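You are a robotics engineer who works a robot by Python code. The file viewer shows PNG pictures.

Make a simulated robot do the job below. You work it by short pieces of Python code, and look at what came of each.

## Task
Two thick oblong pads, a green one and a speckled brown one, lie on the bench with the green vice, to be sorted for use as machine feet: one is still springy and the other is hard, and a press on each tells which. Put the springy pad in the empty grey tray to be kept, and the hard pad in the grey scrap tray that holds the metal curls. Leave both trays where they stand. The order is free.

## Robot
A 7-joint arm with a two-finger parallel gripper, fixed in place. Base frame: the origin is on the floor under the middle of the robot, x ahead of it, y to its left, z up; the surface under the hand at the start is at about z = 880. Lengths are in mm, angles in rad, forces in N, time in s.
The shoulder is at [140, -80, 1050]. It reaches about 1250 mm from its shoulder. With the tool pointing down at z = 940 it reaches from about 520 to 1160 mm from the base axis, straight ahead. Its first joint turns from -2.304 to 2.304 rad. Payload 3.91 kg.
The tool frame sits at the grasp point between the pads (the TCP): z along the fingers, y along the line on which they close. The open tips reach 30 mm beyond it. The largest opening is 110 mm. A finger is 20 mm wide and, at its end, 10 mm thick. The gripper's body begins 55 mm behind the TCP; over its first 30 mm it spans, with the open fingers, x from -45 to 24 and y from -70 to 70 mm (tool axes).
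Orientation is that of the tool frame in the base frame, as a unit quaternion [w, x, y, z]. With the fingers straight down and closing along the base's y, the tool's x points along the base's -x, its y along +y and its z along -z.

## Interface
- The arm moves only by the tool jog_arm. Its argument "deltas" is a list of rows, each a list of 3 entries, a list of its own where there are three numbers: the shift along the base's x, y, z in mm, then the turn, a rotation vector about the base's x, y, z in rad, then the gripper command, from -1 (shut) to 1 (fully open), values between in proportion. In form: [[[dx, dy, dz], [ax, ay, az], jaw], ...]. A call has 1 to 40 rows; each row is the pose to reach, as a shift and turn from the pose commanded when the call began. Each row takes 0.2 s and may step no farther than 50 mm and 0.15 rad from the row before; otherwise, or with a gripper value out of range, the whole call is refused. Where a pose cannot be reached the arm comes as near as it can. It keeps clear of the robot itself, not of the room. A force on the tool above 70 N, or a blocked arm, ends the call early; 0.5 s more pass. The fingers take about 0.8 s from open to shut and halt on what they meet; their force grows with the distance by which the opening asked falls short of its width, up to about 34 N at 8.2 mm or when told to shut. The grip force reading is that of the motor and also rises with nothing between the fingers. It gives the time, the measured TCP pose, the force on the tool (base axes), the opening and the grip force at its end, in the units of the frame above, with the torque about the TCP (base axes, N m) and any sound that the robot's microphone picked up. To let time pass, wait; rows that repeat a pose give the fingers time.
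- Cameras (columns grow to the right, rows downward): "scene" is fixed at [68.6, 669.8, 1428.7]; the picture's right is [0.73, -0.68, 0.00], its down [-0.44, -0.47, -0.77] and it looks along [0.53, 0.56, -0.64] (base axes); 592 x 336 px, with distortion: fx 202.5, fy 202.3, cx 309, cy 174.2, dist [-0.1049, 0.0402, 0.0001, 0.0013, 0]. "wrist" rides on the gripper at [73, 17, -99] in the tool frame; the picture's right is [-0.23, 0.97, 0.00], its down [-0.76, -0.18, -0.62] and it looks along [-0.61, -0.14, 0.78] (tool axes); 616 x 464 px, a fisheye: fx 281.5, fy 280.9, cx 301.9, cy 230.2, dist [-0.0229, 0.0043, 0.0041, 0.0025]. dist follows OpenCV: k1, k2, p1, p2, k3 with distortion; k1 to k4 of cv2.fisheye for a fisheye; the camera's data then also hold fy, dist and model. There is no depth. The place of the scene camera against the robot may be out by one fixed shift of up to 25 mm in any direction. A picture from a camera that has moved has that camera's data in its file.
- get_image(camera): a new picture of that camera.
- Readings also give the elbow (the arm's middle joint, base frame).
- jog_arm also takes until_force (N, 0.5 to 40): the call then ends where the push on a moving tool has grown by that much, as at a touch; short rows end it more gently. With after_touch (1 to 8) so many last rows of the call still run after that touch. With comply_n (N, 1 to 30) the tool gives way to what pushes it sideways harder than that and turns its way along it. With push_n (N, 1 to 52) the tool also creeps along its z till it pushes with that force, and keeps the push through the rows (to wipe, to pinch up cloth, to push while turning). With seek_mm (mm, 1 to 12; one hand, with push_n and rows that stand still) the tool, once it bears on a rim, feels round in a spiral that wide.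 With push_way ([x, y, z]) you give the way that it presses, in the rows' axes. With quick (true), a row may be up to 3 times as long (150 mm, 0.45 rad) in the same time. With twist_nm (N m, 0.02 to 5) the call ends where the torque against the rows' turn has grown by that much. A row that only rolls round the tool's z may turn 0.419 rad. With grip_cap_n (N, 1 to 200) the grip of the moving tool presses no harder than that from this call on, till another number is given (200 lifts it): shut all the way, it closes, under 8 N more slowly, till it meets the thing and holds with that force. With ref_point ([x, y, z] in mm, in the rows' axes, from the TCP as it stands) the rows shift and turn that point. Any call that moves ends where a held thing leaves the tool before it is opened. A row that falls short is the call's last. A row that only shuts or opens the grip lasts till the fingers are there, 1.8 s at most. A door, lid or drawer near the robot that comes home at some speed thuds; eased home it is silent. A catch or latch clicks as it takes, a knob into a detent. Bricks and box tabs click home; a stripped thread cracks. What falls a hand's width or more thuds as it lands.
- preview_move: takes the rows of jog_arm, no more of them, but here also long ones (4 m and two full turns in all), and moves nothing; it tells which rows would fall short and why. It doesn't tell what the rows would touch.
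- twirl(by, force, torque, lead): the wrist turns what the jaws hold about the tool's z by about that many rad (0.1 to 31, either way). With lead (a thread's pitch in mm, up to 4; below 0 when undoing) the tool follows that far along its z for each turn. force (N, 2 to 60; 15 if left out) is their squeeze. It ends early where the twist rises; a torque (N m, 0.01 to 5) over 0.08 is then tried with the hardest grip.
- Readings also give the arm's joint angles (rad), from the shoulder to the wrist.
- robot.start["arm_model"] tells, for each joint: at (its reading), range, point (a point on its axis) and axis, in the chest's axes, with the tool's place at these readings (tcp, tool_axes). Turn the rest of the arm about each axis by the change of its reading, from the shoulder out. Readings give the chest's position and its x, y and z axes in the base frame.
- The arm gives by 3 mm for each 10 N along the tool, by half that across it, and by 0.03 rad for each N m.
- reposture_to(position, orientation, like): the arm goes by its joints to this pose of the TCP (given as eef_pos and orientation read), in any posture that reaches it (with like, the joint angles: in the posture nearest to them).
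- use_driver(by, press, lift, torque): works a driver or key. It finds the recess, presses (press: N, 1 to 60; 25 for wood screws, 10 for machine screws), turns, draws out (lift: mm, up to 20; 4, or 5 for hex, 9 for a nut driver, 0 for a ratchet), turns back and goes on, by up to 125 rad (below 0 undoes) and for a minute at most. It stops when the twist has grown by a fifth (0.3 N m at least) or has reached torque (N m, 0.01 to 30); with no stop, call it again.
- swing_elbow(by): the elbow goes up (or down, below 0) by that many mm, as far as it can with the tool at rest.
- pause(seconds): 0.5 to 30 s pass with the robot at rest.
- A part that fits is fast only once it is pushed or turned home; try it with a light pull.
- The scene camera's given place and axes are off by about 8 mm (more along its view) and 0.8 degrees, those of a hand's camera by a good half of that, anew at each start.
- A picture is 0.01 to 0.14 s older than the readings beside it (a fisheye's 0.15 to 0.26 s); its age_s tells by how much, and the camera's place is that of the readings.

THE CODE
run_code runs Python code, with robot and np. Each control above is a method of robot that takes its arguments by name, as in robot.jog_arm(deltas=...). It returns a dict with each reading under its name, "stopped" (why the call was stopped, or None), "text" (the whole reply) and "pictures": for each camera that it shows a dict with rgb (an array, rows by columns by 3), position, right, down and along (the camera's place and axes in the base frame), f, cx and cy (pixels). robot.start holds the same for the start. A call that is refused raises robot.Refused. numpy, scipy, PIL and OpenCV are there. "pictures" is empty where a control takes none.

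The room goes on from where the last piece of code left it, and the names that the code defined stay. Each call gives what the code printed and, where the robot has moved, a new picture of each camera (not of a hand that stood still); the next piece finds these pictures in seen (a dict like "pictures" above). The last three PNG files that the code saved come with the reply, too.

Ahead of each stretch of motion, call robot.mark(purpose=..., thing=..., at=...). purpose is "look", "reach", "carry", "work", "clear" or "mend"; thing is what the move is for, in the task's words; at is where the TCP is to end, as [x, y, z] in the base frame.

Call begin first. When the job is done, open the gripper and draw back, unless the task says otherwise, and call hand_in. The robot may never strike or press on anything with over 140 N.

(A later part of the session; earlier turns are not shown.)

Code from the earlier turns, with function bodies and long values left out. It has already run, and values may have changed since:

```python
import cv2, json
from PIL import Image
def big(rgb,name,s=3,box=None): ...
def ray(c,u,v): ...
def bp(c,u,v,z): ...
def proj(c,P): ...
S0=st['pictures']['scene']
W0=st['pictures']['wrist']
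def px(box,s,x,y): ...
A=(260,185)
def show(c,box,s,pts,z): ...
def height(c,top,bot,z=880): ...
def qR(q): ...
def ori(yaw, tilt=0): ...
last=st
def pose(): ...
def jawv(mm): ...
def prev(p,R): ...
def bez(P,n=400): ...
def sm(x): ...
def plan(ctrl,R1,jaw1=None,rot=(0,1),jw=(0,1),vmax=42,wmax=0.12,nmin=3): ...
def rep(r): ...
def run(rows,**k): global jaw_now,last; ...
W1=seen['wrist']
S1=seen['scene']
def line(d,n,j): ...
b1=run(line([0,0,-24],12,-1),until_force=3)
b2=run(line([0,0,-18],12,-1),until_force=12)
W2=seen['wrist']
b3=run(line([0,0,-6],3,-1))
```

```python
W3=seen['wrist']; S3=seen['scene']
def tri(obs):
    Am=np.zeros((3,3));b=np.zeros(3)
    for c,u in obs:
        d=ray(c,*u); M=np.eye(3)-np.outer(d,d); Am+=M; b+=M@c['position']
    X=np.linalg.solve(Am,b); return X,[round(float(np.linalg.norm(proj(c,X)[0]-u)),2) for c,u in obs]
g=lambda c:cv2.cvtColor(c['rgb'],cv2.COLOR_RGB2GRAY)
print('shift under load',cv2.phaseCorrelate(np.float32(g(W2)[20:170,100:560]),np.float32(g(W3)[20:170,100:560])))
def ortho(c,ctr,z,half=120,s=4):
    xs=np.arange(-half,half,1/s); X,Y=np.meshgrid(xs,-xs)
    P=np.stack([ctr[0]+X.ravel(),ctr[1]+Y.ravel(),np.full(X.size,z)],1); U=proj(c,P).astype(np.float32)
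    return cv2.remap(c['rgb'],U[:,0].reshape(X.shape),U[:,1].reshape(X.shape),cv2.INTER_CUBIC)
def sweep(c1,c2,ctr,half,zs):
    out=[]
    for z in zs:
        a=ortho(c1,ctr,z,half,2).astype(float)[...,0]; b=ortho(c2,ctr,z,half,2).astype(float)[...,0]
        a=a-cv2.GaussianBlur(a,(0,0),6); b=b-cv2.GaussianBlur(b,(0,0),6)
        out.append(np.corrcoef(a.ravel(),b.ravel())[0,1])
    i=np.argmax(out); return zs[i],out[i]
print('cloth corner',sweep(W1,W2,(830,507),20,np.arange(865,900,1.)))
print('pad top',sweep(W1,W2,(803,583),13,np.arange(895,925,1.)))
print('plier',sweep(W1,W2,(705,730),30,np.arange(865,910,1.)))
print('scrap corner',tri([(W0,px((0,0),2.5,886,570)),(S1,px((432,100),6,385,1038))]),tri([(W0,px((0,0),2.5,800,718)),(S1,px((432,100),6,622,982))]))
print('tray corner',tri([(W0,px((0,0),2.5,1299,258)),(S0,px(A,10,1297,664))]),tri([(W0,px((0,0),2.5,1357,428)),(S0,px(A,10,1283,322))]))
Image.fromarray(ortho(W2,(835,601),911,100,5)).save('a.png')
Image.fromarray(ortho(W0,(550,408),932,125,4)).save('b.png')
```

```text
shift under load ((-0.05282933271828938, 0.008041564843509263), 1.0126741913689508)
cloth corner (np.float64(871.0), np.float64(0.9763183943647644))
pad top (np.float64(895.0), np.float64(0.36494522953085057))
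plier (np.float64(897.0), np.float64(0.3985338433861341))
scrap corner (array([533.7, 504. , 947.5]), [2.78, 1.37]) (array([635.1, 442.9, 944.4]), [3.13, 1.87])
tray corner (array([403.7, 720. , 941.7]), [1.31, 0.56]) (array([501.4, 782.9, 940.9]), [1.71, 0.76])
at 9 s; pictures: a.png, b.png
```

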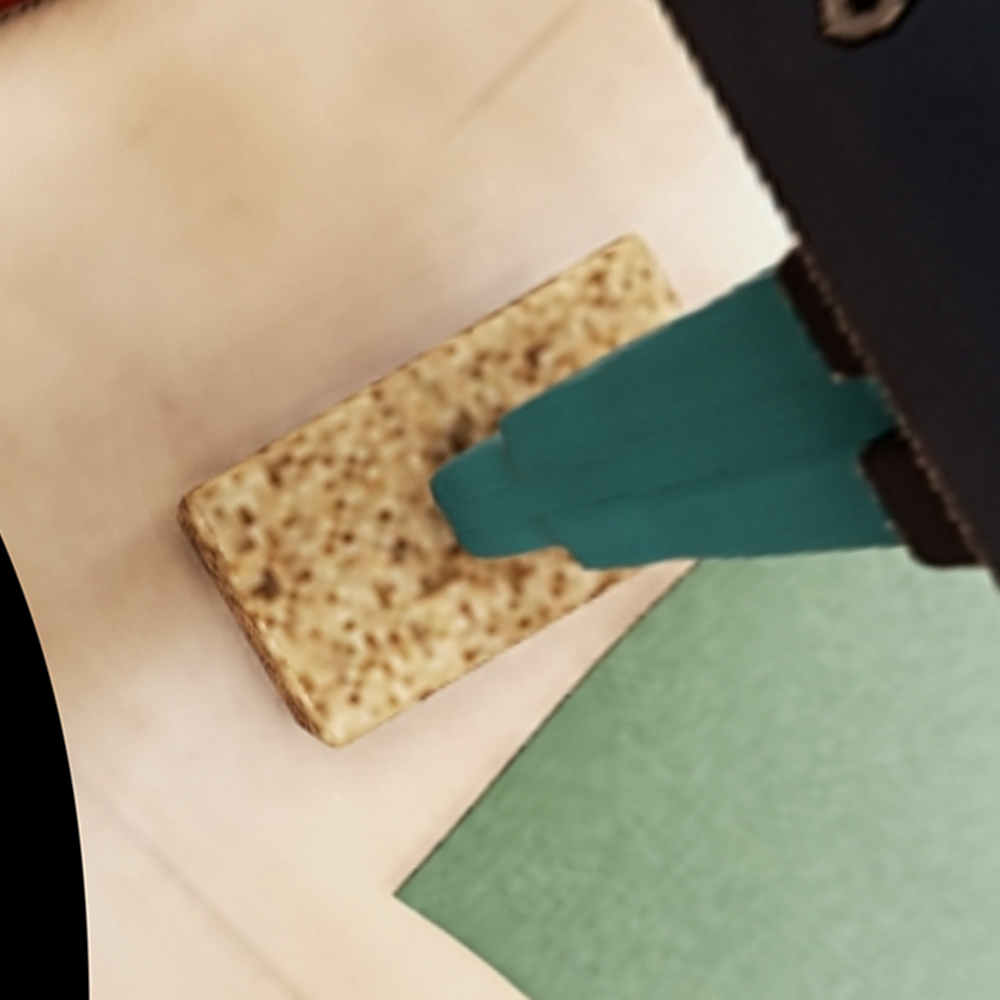

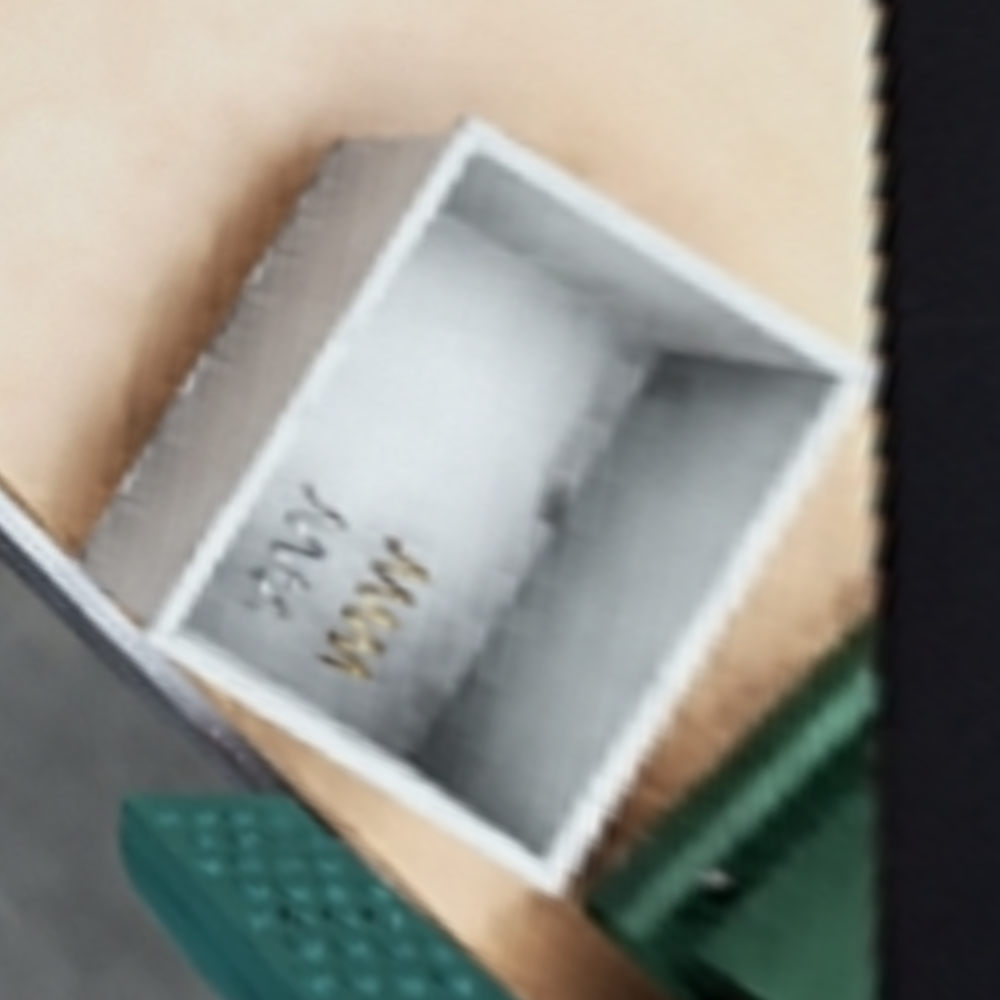

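```python
robot.mark(purpose='reach',thing='hard speckled brown pad',at=[833,602,921])
j=jawv(84)
run([[[0,0,8],[0,0,0],-1],[[-.5,0,16],[0,0,0],j],[[-1,.3,21],[0,0,0],j],[[-1.5,.5,23],[0,0,0],j]])
if last['opening']>78:
    run(plan([[833,602,921]],ori(30.5),nmin=5))
```

```text
t 9.9 pos [834.3, 602.8, 955.4] F [0.3, 0.1, -0.4] T [-0.02, 0.03, -0.01] open 83.8 grip 0.1 stop None
t 11.5 pos [833.8, 601.8, 921.7] F [0.3, -0.1, 0.2] T [0.0, -0.03, 0.02] open 83.8 grip 0.1 stop None
at 11 s; pictures: scene, wrist
```

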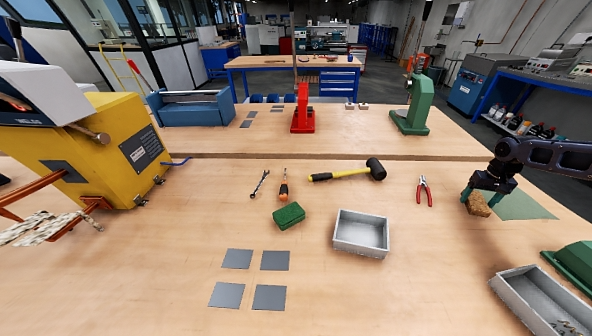

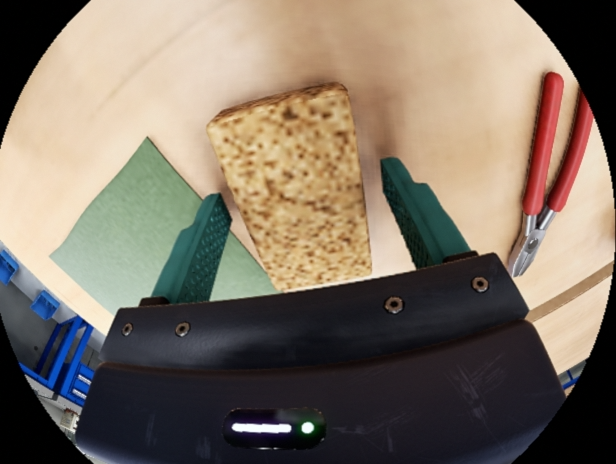

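```python
W4=seen['wrist']
run([[[0,0,0],[0,0,0],-1]],grip_cap_n=20)
print(bp(W0,*px((0,0),2.5,542,673),890), bp(W0,*px((0,0),2.5,690,735),890), bp(W0,*px((0,0),2.5,335,602),1000),bp(S1,*px((432,100),6,890,848),960))
```

```text
t 12.9 pos [833.9, 601.7, 921.9] F [-0.2, 0.0, 0.5] T [0.01, 0.0, -0.03] open 61.0 grip 18.1 stop None
[612.  275.2 890. ] [693.9 354.4 890. ] [ 451.   270.5 1000. ] [788.4 382.5 960. ]
at 13 s; pictures: scene, wrist
```

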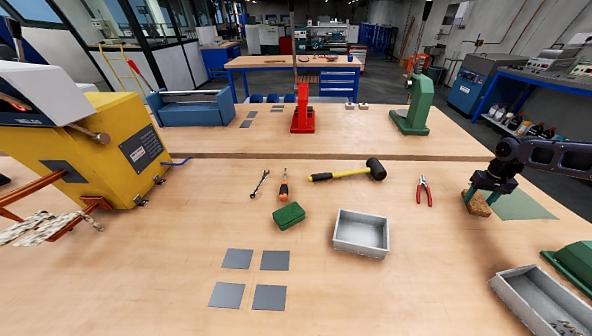

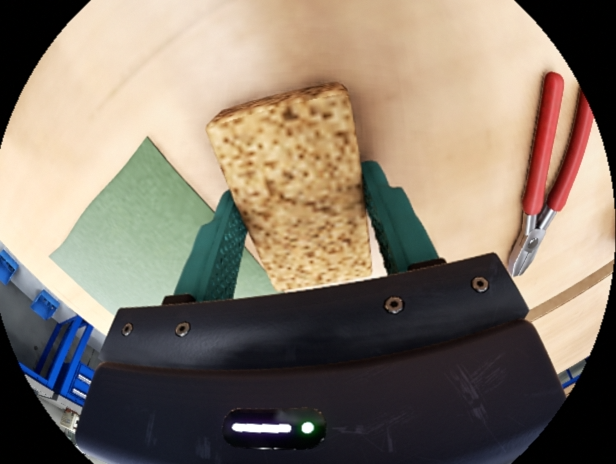

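```python
tgt=[553,413,1003]
rows=plan([[834,602,1040],[690,545,1060],[553,413,1070],tgt],ori(58),rot=(0.12,.85))
print(len(rows),robot.preview_move(deltas=rows)['text'])
robot.mark(purpose='carry',thing='hard speckled brown pad to the scrap tray',at=[553,413,926])
run(rows)
```

```text
13 every row is in reach
t 15.1 pos [634.7, 476.1, 1048.7] F [0.2, 0.1, 0.3] T [-0.05, -0.03, 0.01] open 43.8 grip 0.0 stop stopped in row 9: the held thing left the tool; the commanded pose is now the measured one
at 15 s; pictures: scene, wrist
```

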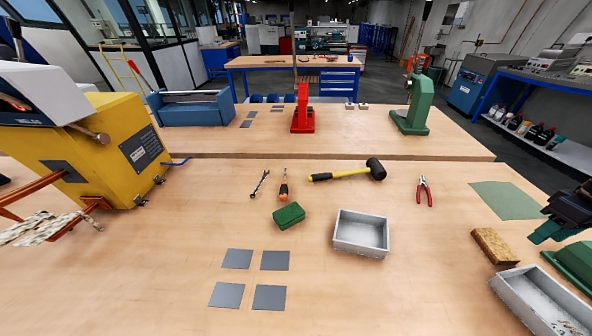

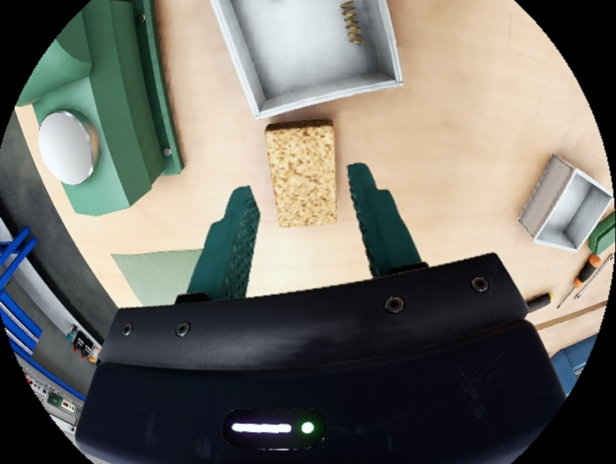

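```python
print(last['text'])
r=robot.get_image(camera='wrist'); print(r['text']); W5=r['pictures']['wrist']
S5=robot.get_image(camera='scene')['pictures']['scene']
big(W5['rgb'],'a.png',2.5)
big(np.hstack([S1['rgb'][200:336,450:592],S5['rgb'][200:336,450:592]]),'b.png',6)
Image.fromarray(ortho(W5,(640,500),909,125,4)).save('c.png')
```

```text
clock: 15.1
eef_pos: [634.7, 476.1, 1048.7]
orientation: [-0.001, -0.463, 0.886, -0.001]
wrist_force: [0.2, 0.1, 0.3]
ft_torque: [-0.05, -0.03, 0.01]
opening: 43.8
grip_force: 0.0
joint angles: [-0.728, 0.524, 0.161, 1.648, -0.098, 0.981, -0.042]
elbow: [367.5, 130.8, 1497.6]
joints allow a turn about the tool's z of: [3.84, -3.665]
chest position: [139.8, -0.8, 1049.3]
chest axes: [[1.0, 0.0004, -0.0001], [-0.0004, 1.0, 0.0], [0.0001, 0.0, 1.0]]
stopped in row 9: the held thing left the tool; the commanded pose is now the measured one
taken
at 16 s; pictures: a.png, b.png, c.png
```

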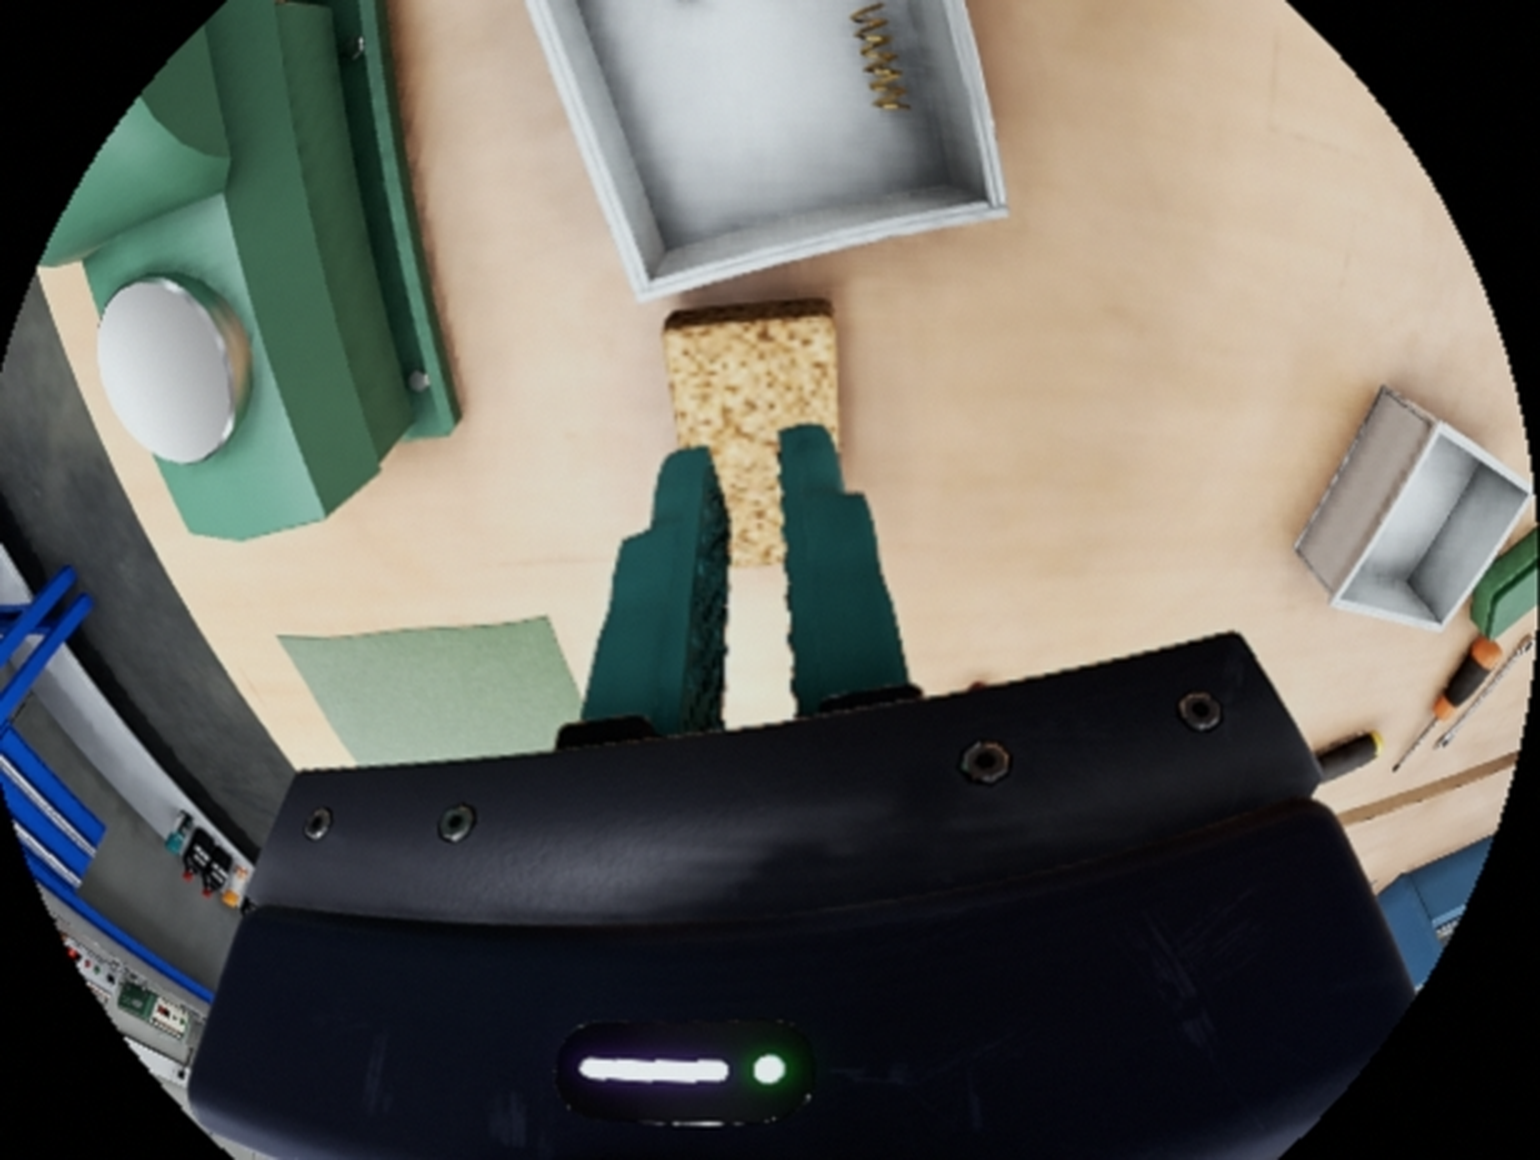

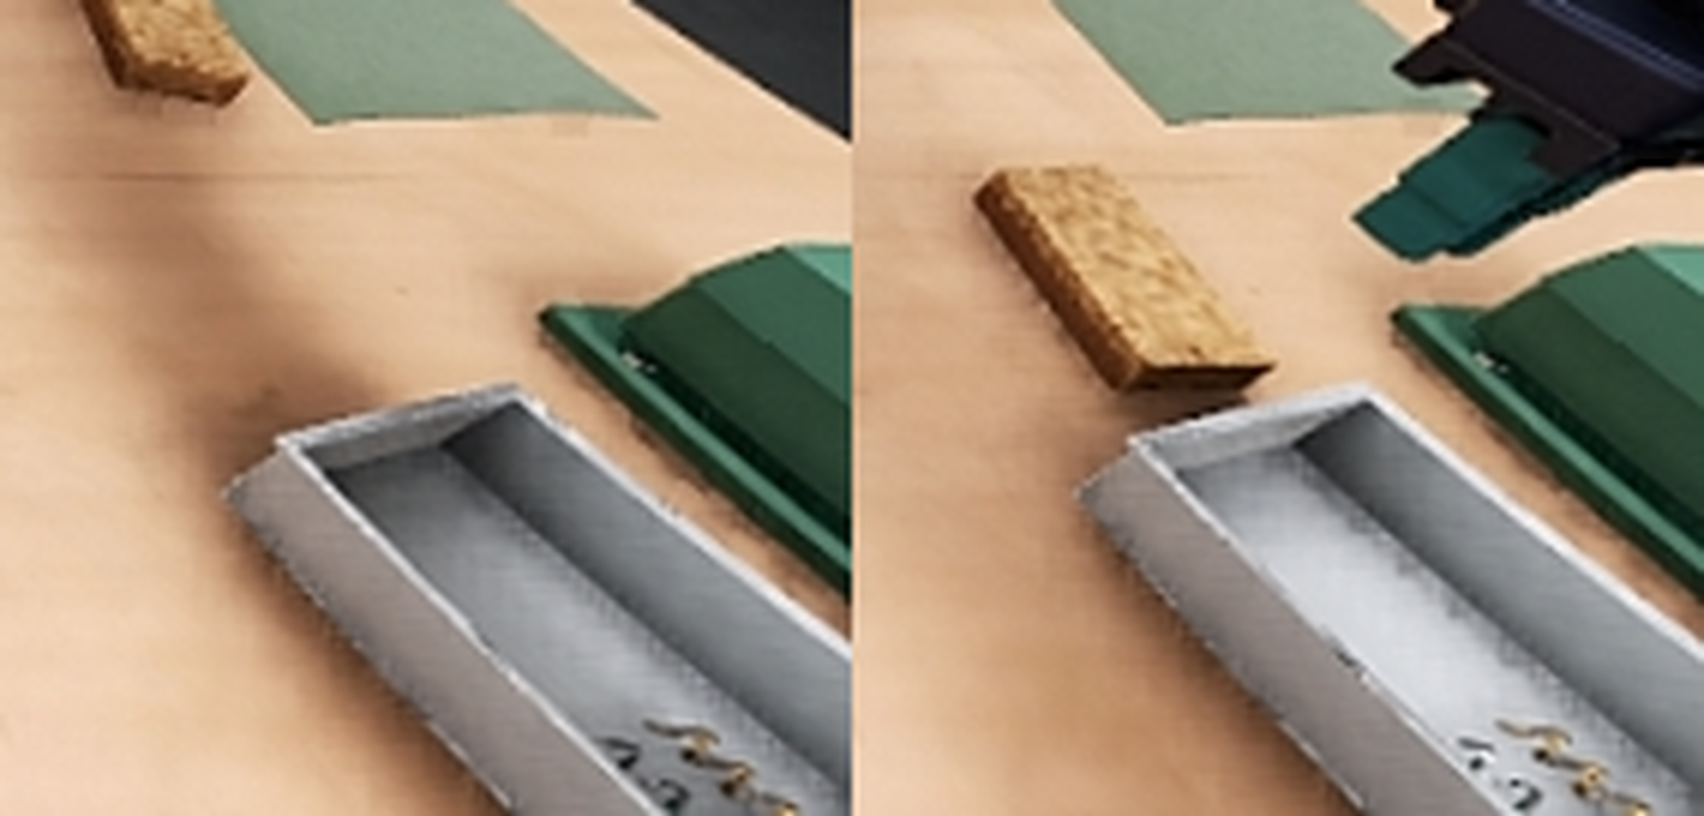

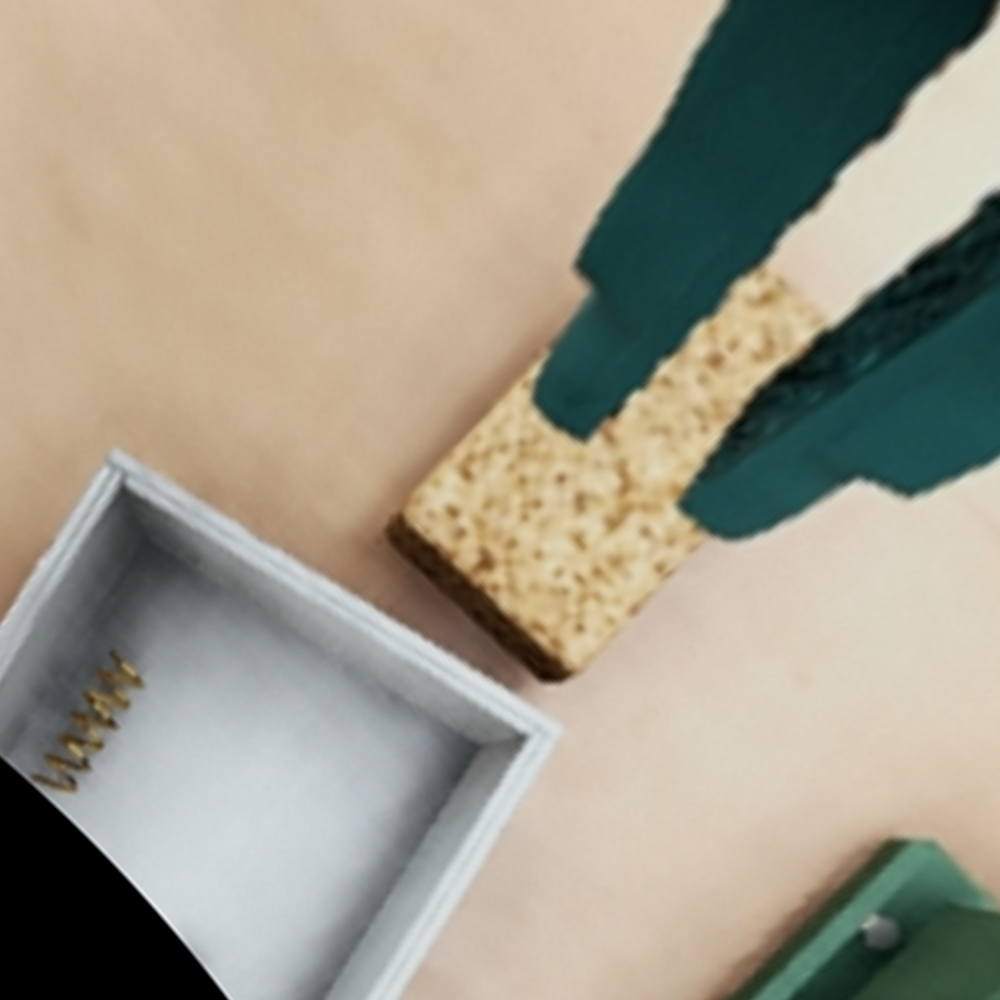

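```python
q=lambda x,y:px((0,0),2.5,x,y)
print('cloth',tri([(W5,q(548,616)),(W1,(192.5,102.5)),(W4,(147.3,136))]))
print('scrap c1',tri([(W5,q(1009,215)),(W0,q(886,570))]),'c2',tri([(W5,q(640,303)),(W0,q(800,718))]))
print('tray c1',tri([(W5,q(1440,419)),(W0,q(1299,258))]),'c2',tri([(W5,q(1331,606)),(W0,q(1357,428))]))
print('tray b1',tri([(W5,q(1384,386)),(W0,q(1250,238))]),'b2',tri([(W5,q(1295,549)),(W0,q(1310,385))]))
W6=robot.get_image(camera='wrist')['pictures']['wrist']
Image.fromarray(np.hstack([ortho(W6,(674,514),908,80,5),ortho(seen['wrist'],(674,514),908,80,5)])).save('a.png')
Image.fromarray(np.hstack([ortho(S5,(674,514),908,80,5),ortho(S0,(834,602),908,80,5)])).save('b.png')
```

```text
cloth (array([827.1, 507.5, 881.5]), [0.71, 0.99, 0.97])
scrap c1 (array([545.7, 504.9, 928.6]), [1.26, 0.83]) c2 (array([649.5, 441.4, 926.7]), [1.2, 0.67])
tray c1 (array([406.2, 729.8, 927.8]), [0.81, 0.78]) c2 (array([508.3, 796.6, 926.9]), [0.07, 0.11])
tray b1 (array([408.6, 733.1, 881.9]), [0.49, 0.44]) b2 (array([503.9, 795. , 879.2]), [0.15, 0.19])
at 16 s; pictures: a.png, b.png
```

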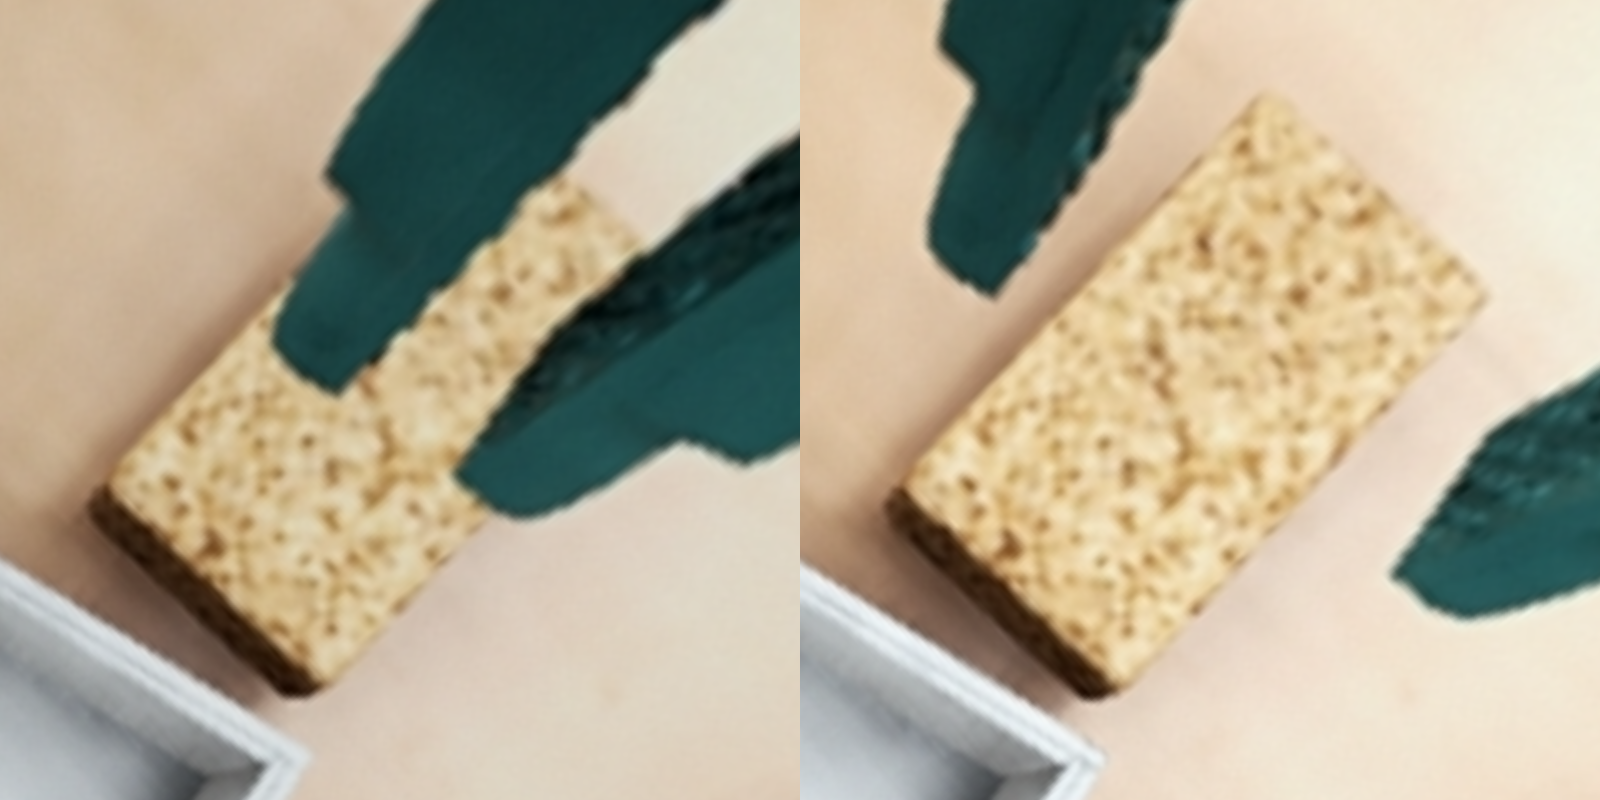

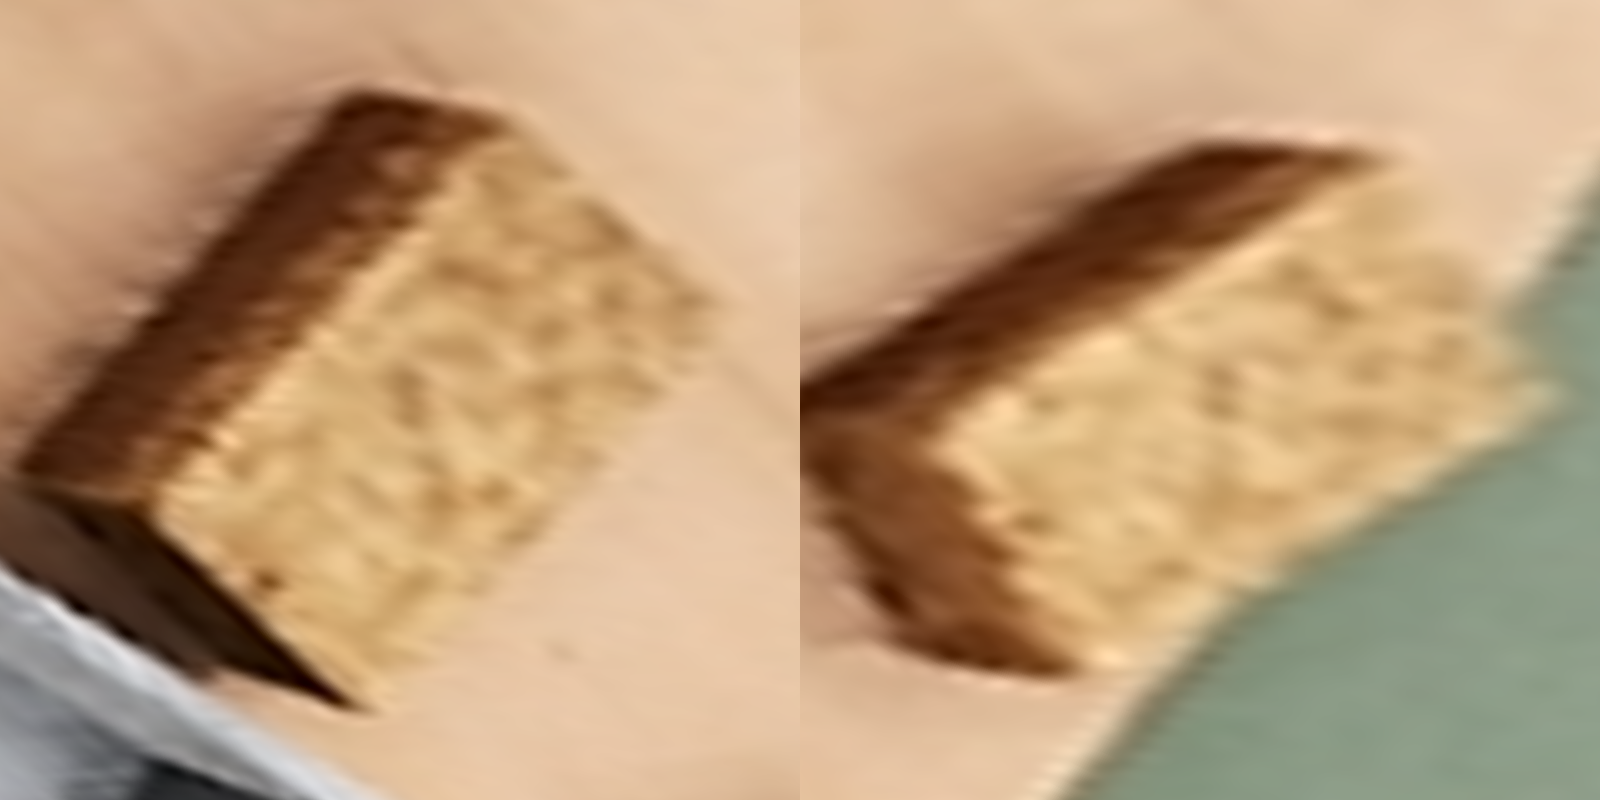

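```python
tgt=[673,516,917.5]
jaw_now=jawv(86)
rows=plan([[673,516,1030],[673,516,1000],[673,516,980],tgt],ori(47),rot=(0,.6),vmax=22)
print(len(rows),robot.preview_move(deltas=rows)['text'])
robot.mark(purpose='mend',thing='hard speckled brown pad that fell',at=tgt)
run(rows)
```

```text
10 every row is in reach
t 19.0 pos [672.5, 517.5, 917.5] F [-1.3, -0.5, -0.1] T [0.01, 0.0, 0.01] open 85.5 grip 0.2 stop None
at 19 s; pictures: scene, wrist
```

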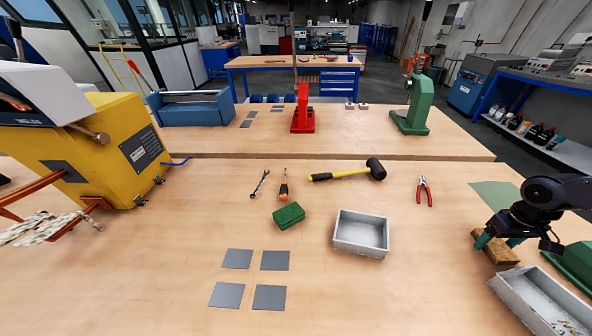

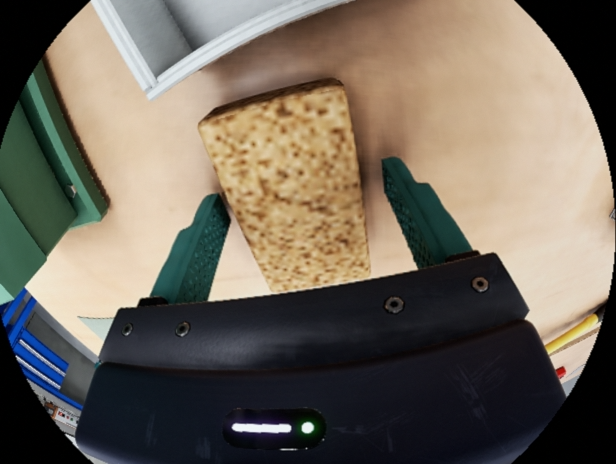

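```python
ctr=np.array([556.6,406.8]); ua=np.array([.525,.851]); uc=np.array([-.851,.525])
for c,pts in ((W0,[(612,530),(680,548),(598,572),(668,585)]),(W5,[(868,10),(893,105)])):
    for p_ in pts:
        d=bp(c,*q(*p_),888)[:2]-ctr; print(round(d@ua),round(d@uc))
run([[[0,0,0],[0,0,0],-1]],grip_cap_n=200)
if 55<last['opening']<65:
    tgt=[560,411,985]
    rows=plan([[673,517,1000],[668,512,1020],[560,411,1020],tgt],ori(58.3),rot=(0.2,.85),vmax=24)
    print(len(rows),np.array([r_[0] for r_ in rows])+pose()[0])
    robot.mark(purpose='carry',thing='hard speckled brown pad to the scrap tray',at=[560,411,921])
    run(rows)
```

```text
-59 12
-20 11
-61 -20
-20 -17
2 40
39 39
t 20.0 pos [672.3, 517.0, 918.1] F [0.3, -0.4, 0.2] T [-0.01, 0.03, 0.0] open 60.7 grip 34.2 stop None
13 [[ 672.3  517.   923.3]
 [ 672.3  516.8  935.9]
 [ 671.2  515.7  955.9]
 [ 666.8  511.3  977.1]
 [ 656.6  501.6  994.1]
 [ 642.2  488.  1004. ]
 [ 626.3  473.1 1008.7]
 [ 610.1  457.9 1010. ]
 [ 593.9  442.8 1008.7]
 [ 578.   427.9 1004.4]
 [ 565.7  416.3  996.9]
 [ 560.5  411.4  988.6]
 [ 560.   411.   985. ]]
t 23.1 pos [560.2, 411.1, 984.1] F [0.1, -0.9, 0.2] T [0.0, 0.0, 0.01] open 60.7 grip 34.5 stop None
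at 23 s; pictures: scene, wrist
```

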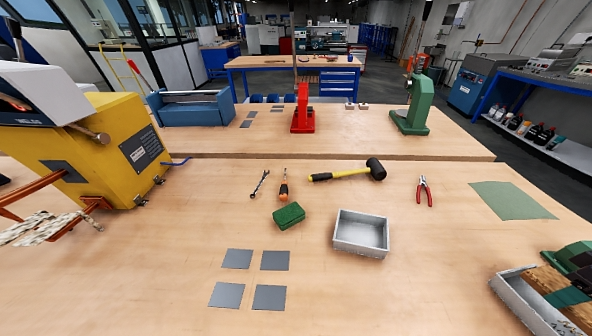

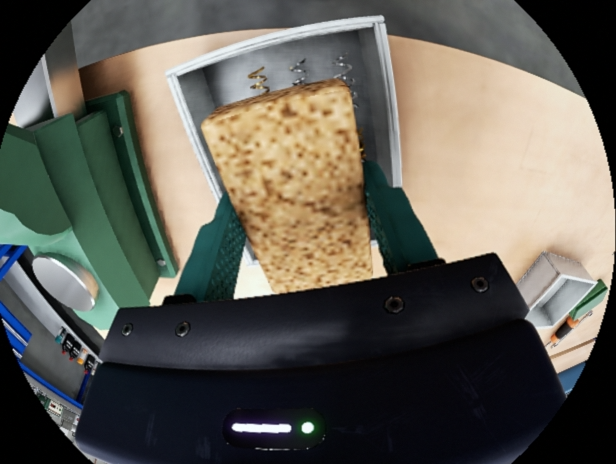

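```python
W7=robot.get_image(camera='wrist')['pictures']['wrist']
im=ortho(W7,(556.6,406.8),927,125,4).copy()
def o2(p,c=(556.6,406.8),half=125,s=4): return (int((p[0]-c[0]+half)*s),int((c[1]-p[1]+half)*s))
p=pose()[0][:2]
cv2.polylines(im,[np.array([o2(p+a*54*ua+b*30.5*uc) for a,b in((1,1),(1,-1),(-1,-1),(-1,1))])],True,(255,0,0),2)
cv2.polylines(im,[np.array([o2(p+a*10*ua+b*50*uc) for a,b in((1,1),(1,-1),(-1,-1),(-1,1))])],True,(0,0,255),2)
cv2.polylines(im,[np.array([o2(ctr+a*78*ua+b*61*uc) for a,b in((1,1),(1,-1),(-1,-1),(-1,1))])],True,(255,0,255),1)
Image.fromarray(im).save('a.png')
# finger profile from shut picture: intersect outline with plane x_tool=10
c=dict(W1); 
pp=np.array([837.0,595.8,984.5]); RR=qR([0.0,-0.263,0.965,0.002])
for u in [(279,181),(276,208),(265,212),(258,250),(254,284),(318,177),(322,199),(328,201),(336,240),(342,279)]:
    o=RR.inv().apply(c['position']-pp); d=RR.inv().apply(ray(c,*u)); print(u,o+d*(10-o[0])/d[0])
```

```text
(279, 181) [10.  -9.9 26.7]
(276, 208) [10.  -9.6  2.1]
(265, 212) [ 10.  -14.4   0.7]
(258, 250) [ 10.  -14.5 -23.5]
(254, 284) [ 10. -14. -40.]
(318, 177) [10.   9.9 22.4]
(322, 199) [10.  10.6  2. ]
(328, 201) [10.  13.  -0.4]
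(336, 240) [ 10.   13.9 -25.4]
(342, 279) [ 10.   14.1 -43.4]
at 23 s; pictures: a.png
```

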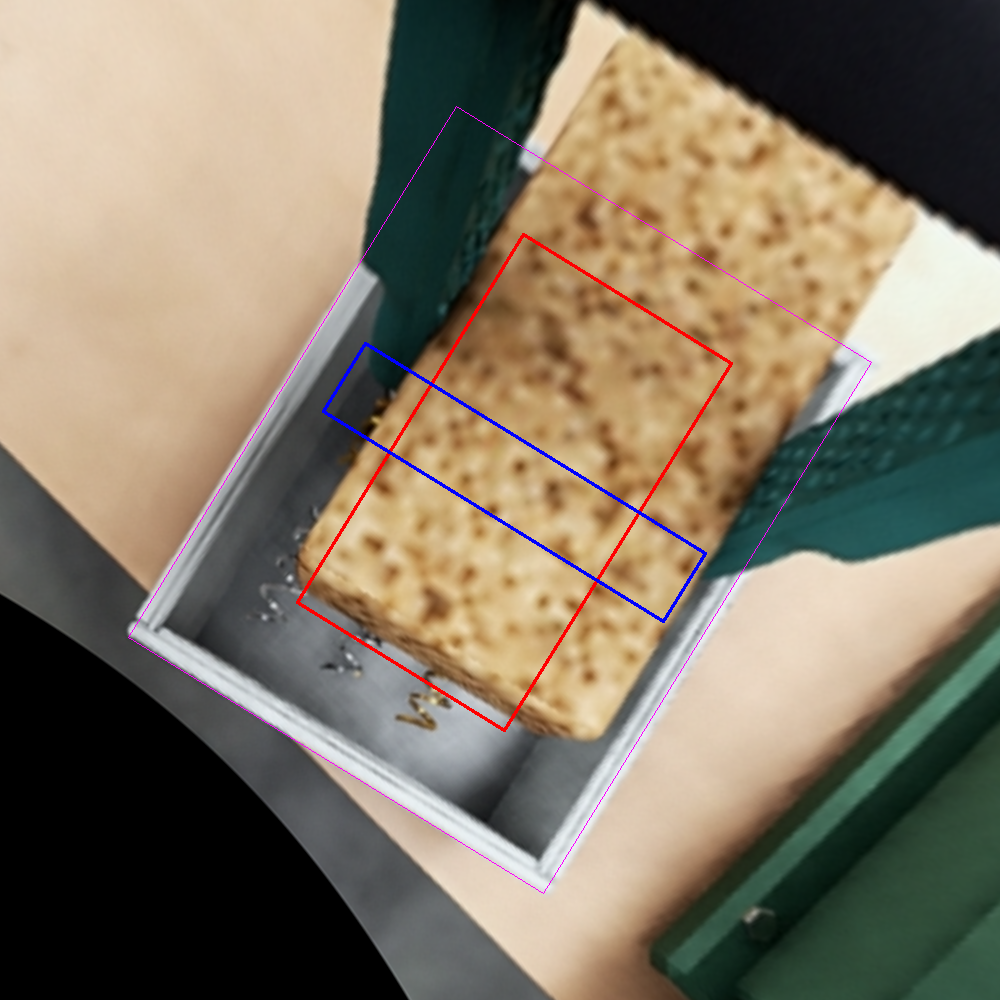

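```python
run(plan([[560,412,936]],ori(58.3),vmax=20))
r=run(line([0,0,-21],7,-1),until_force=3); print(r['text'])
```

```text
t 24.3 pos [559.2, 411.2, 935.4] F [0.4, 0.2, -0.5] T [-0.01, -0.01, -0.02] open 60.7 grip 34.0 stop None
t 25.4 pos [560.3, 412.1, 935.4] F [0.5, -0.2, 1.5] T [-0.05, 0.03, 0.01] open 60.7 grip 33.6 stop stopped in row 3: the force on the tool changed by as much as was asked; the commanded pose now lies on the row's line, as far along as the tool got
clock: 25.4
eef_pos: [560.3, 412.1, 935.4]
orientation: [0.001, -0.488, 0.873, 0.0]
wrist_force: [0.5, -0.2, 1.5]
ft_torque: [-0.05, 0.03, 0.01]
opening: 60.7
grip_force: 33.6
joint angles: [-0.723, 0.51, 0.176, 1.965, -0.138, 0.677, -0.037]
elbow: [361.2, 125.3, 1501.3]
joints allow a turn about the tool's z of: [4.014, -3.84]
chest position: [139.7, -0.8, 1049.3]
chest axes: [[1.0, 0.0004, 0.0], [-0.0004, 1.0, 0.0], [0.0, 0.0, 1.0]]
stopped in row 3: the force on the tool changed by as much as was asked; the commanded pose now lies on the row's line, as far along as the tool got
at 25 s; pictures: scene, wrist
```

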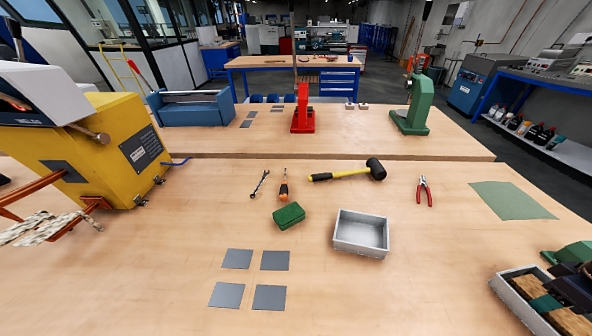

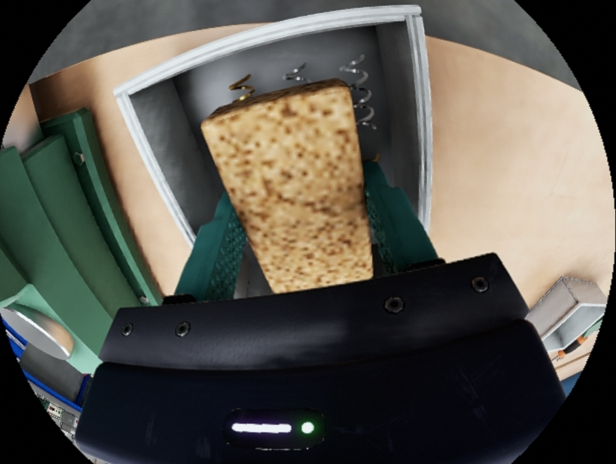

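```python
r=robot.pause(seconds=1); rep(r)
W8=robot.get_image(camera='wrist')['pictures']['wrist']
big(W8['rgb'],'a.png',4,(90,0,460,310))
Image.fromarray(np.hstack([ortho(W7,(535,380),891,70,5),ortho(W8,(535,380),891,70,5)])).save('b.png')
big(seen['scene']['rgb'],'c.png',9,(472,226,592,336))
```

```text
t 26.4 pos [560.3, 412.1, 935.4] F [0.3, 0.6, 1.3] T [-0.06, 0.03, 0.01] open 60.7 grip 34.0 stop None
at 26 s; pictures: scene, wrist, a.png, b.png, c.png
```

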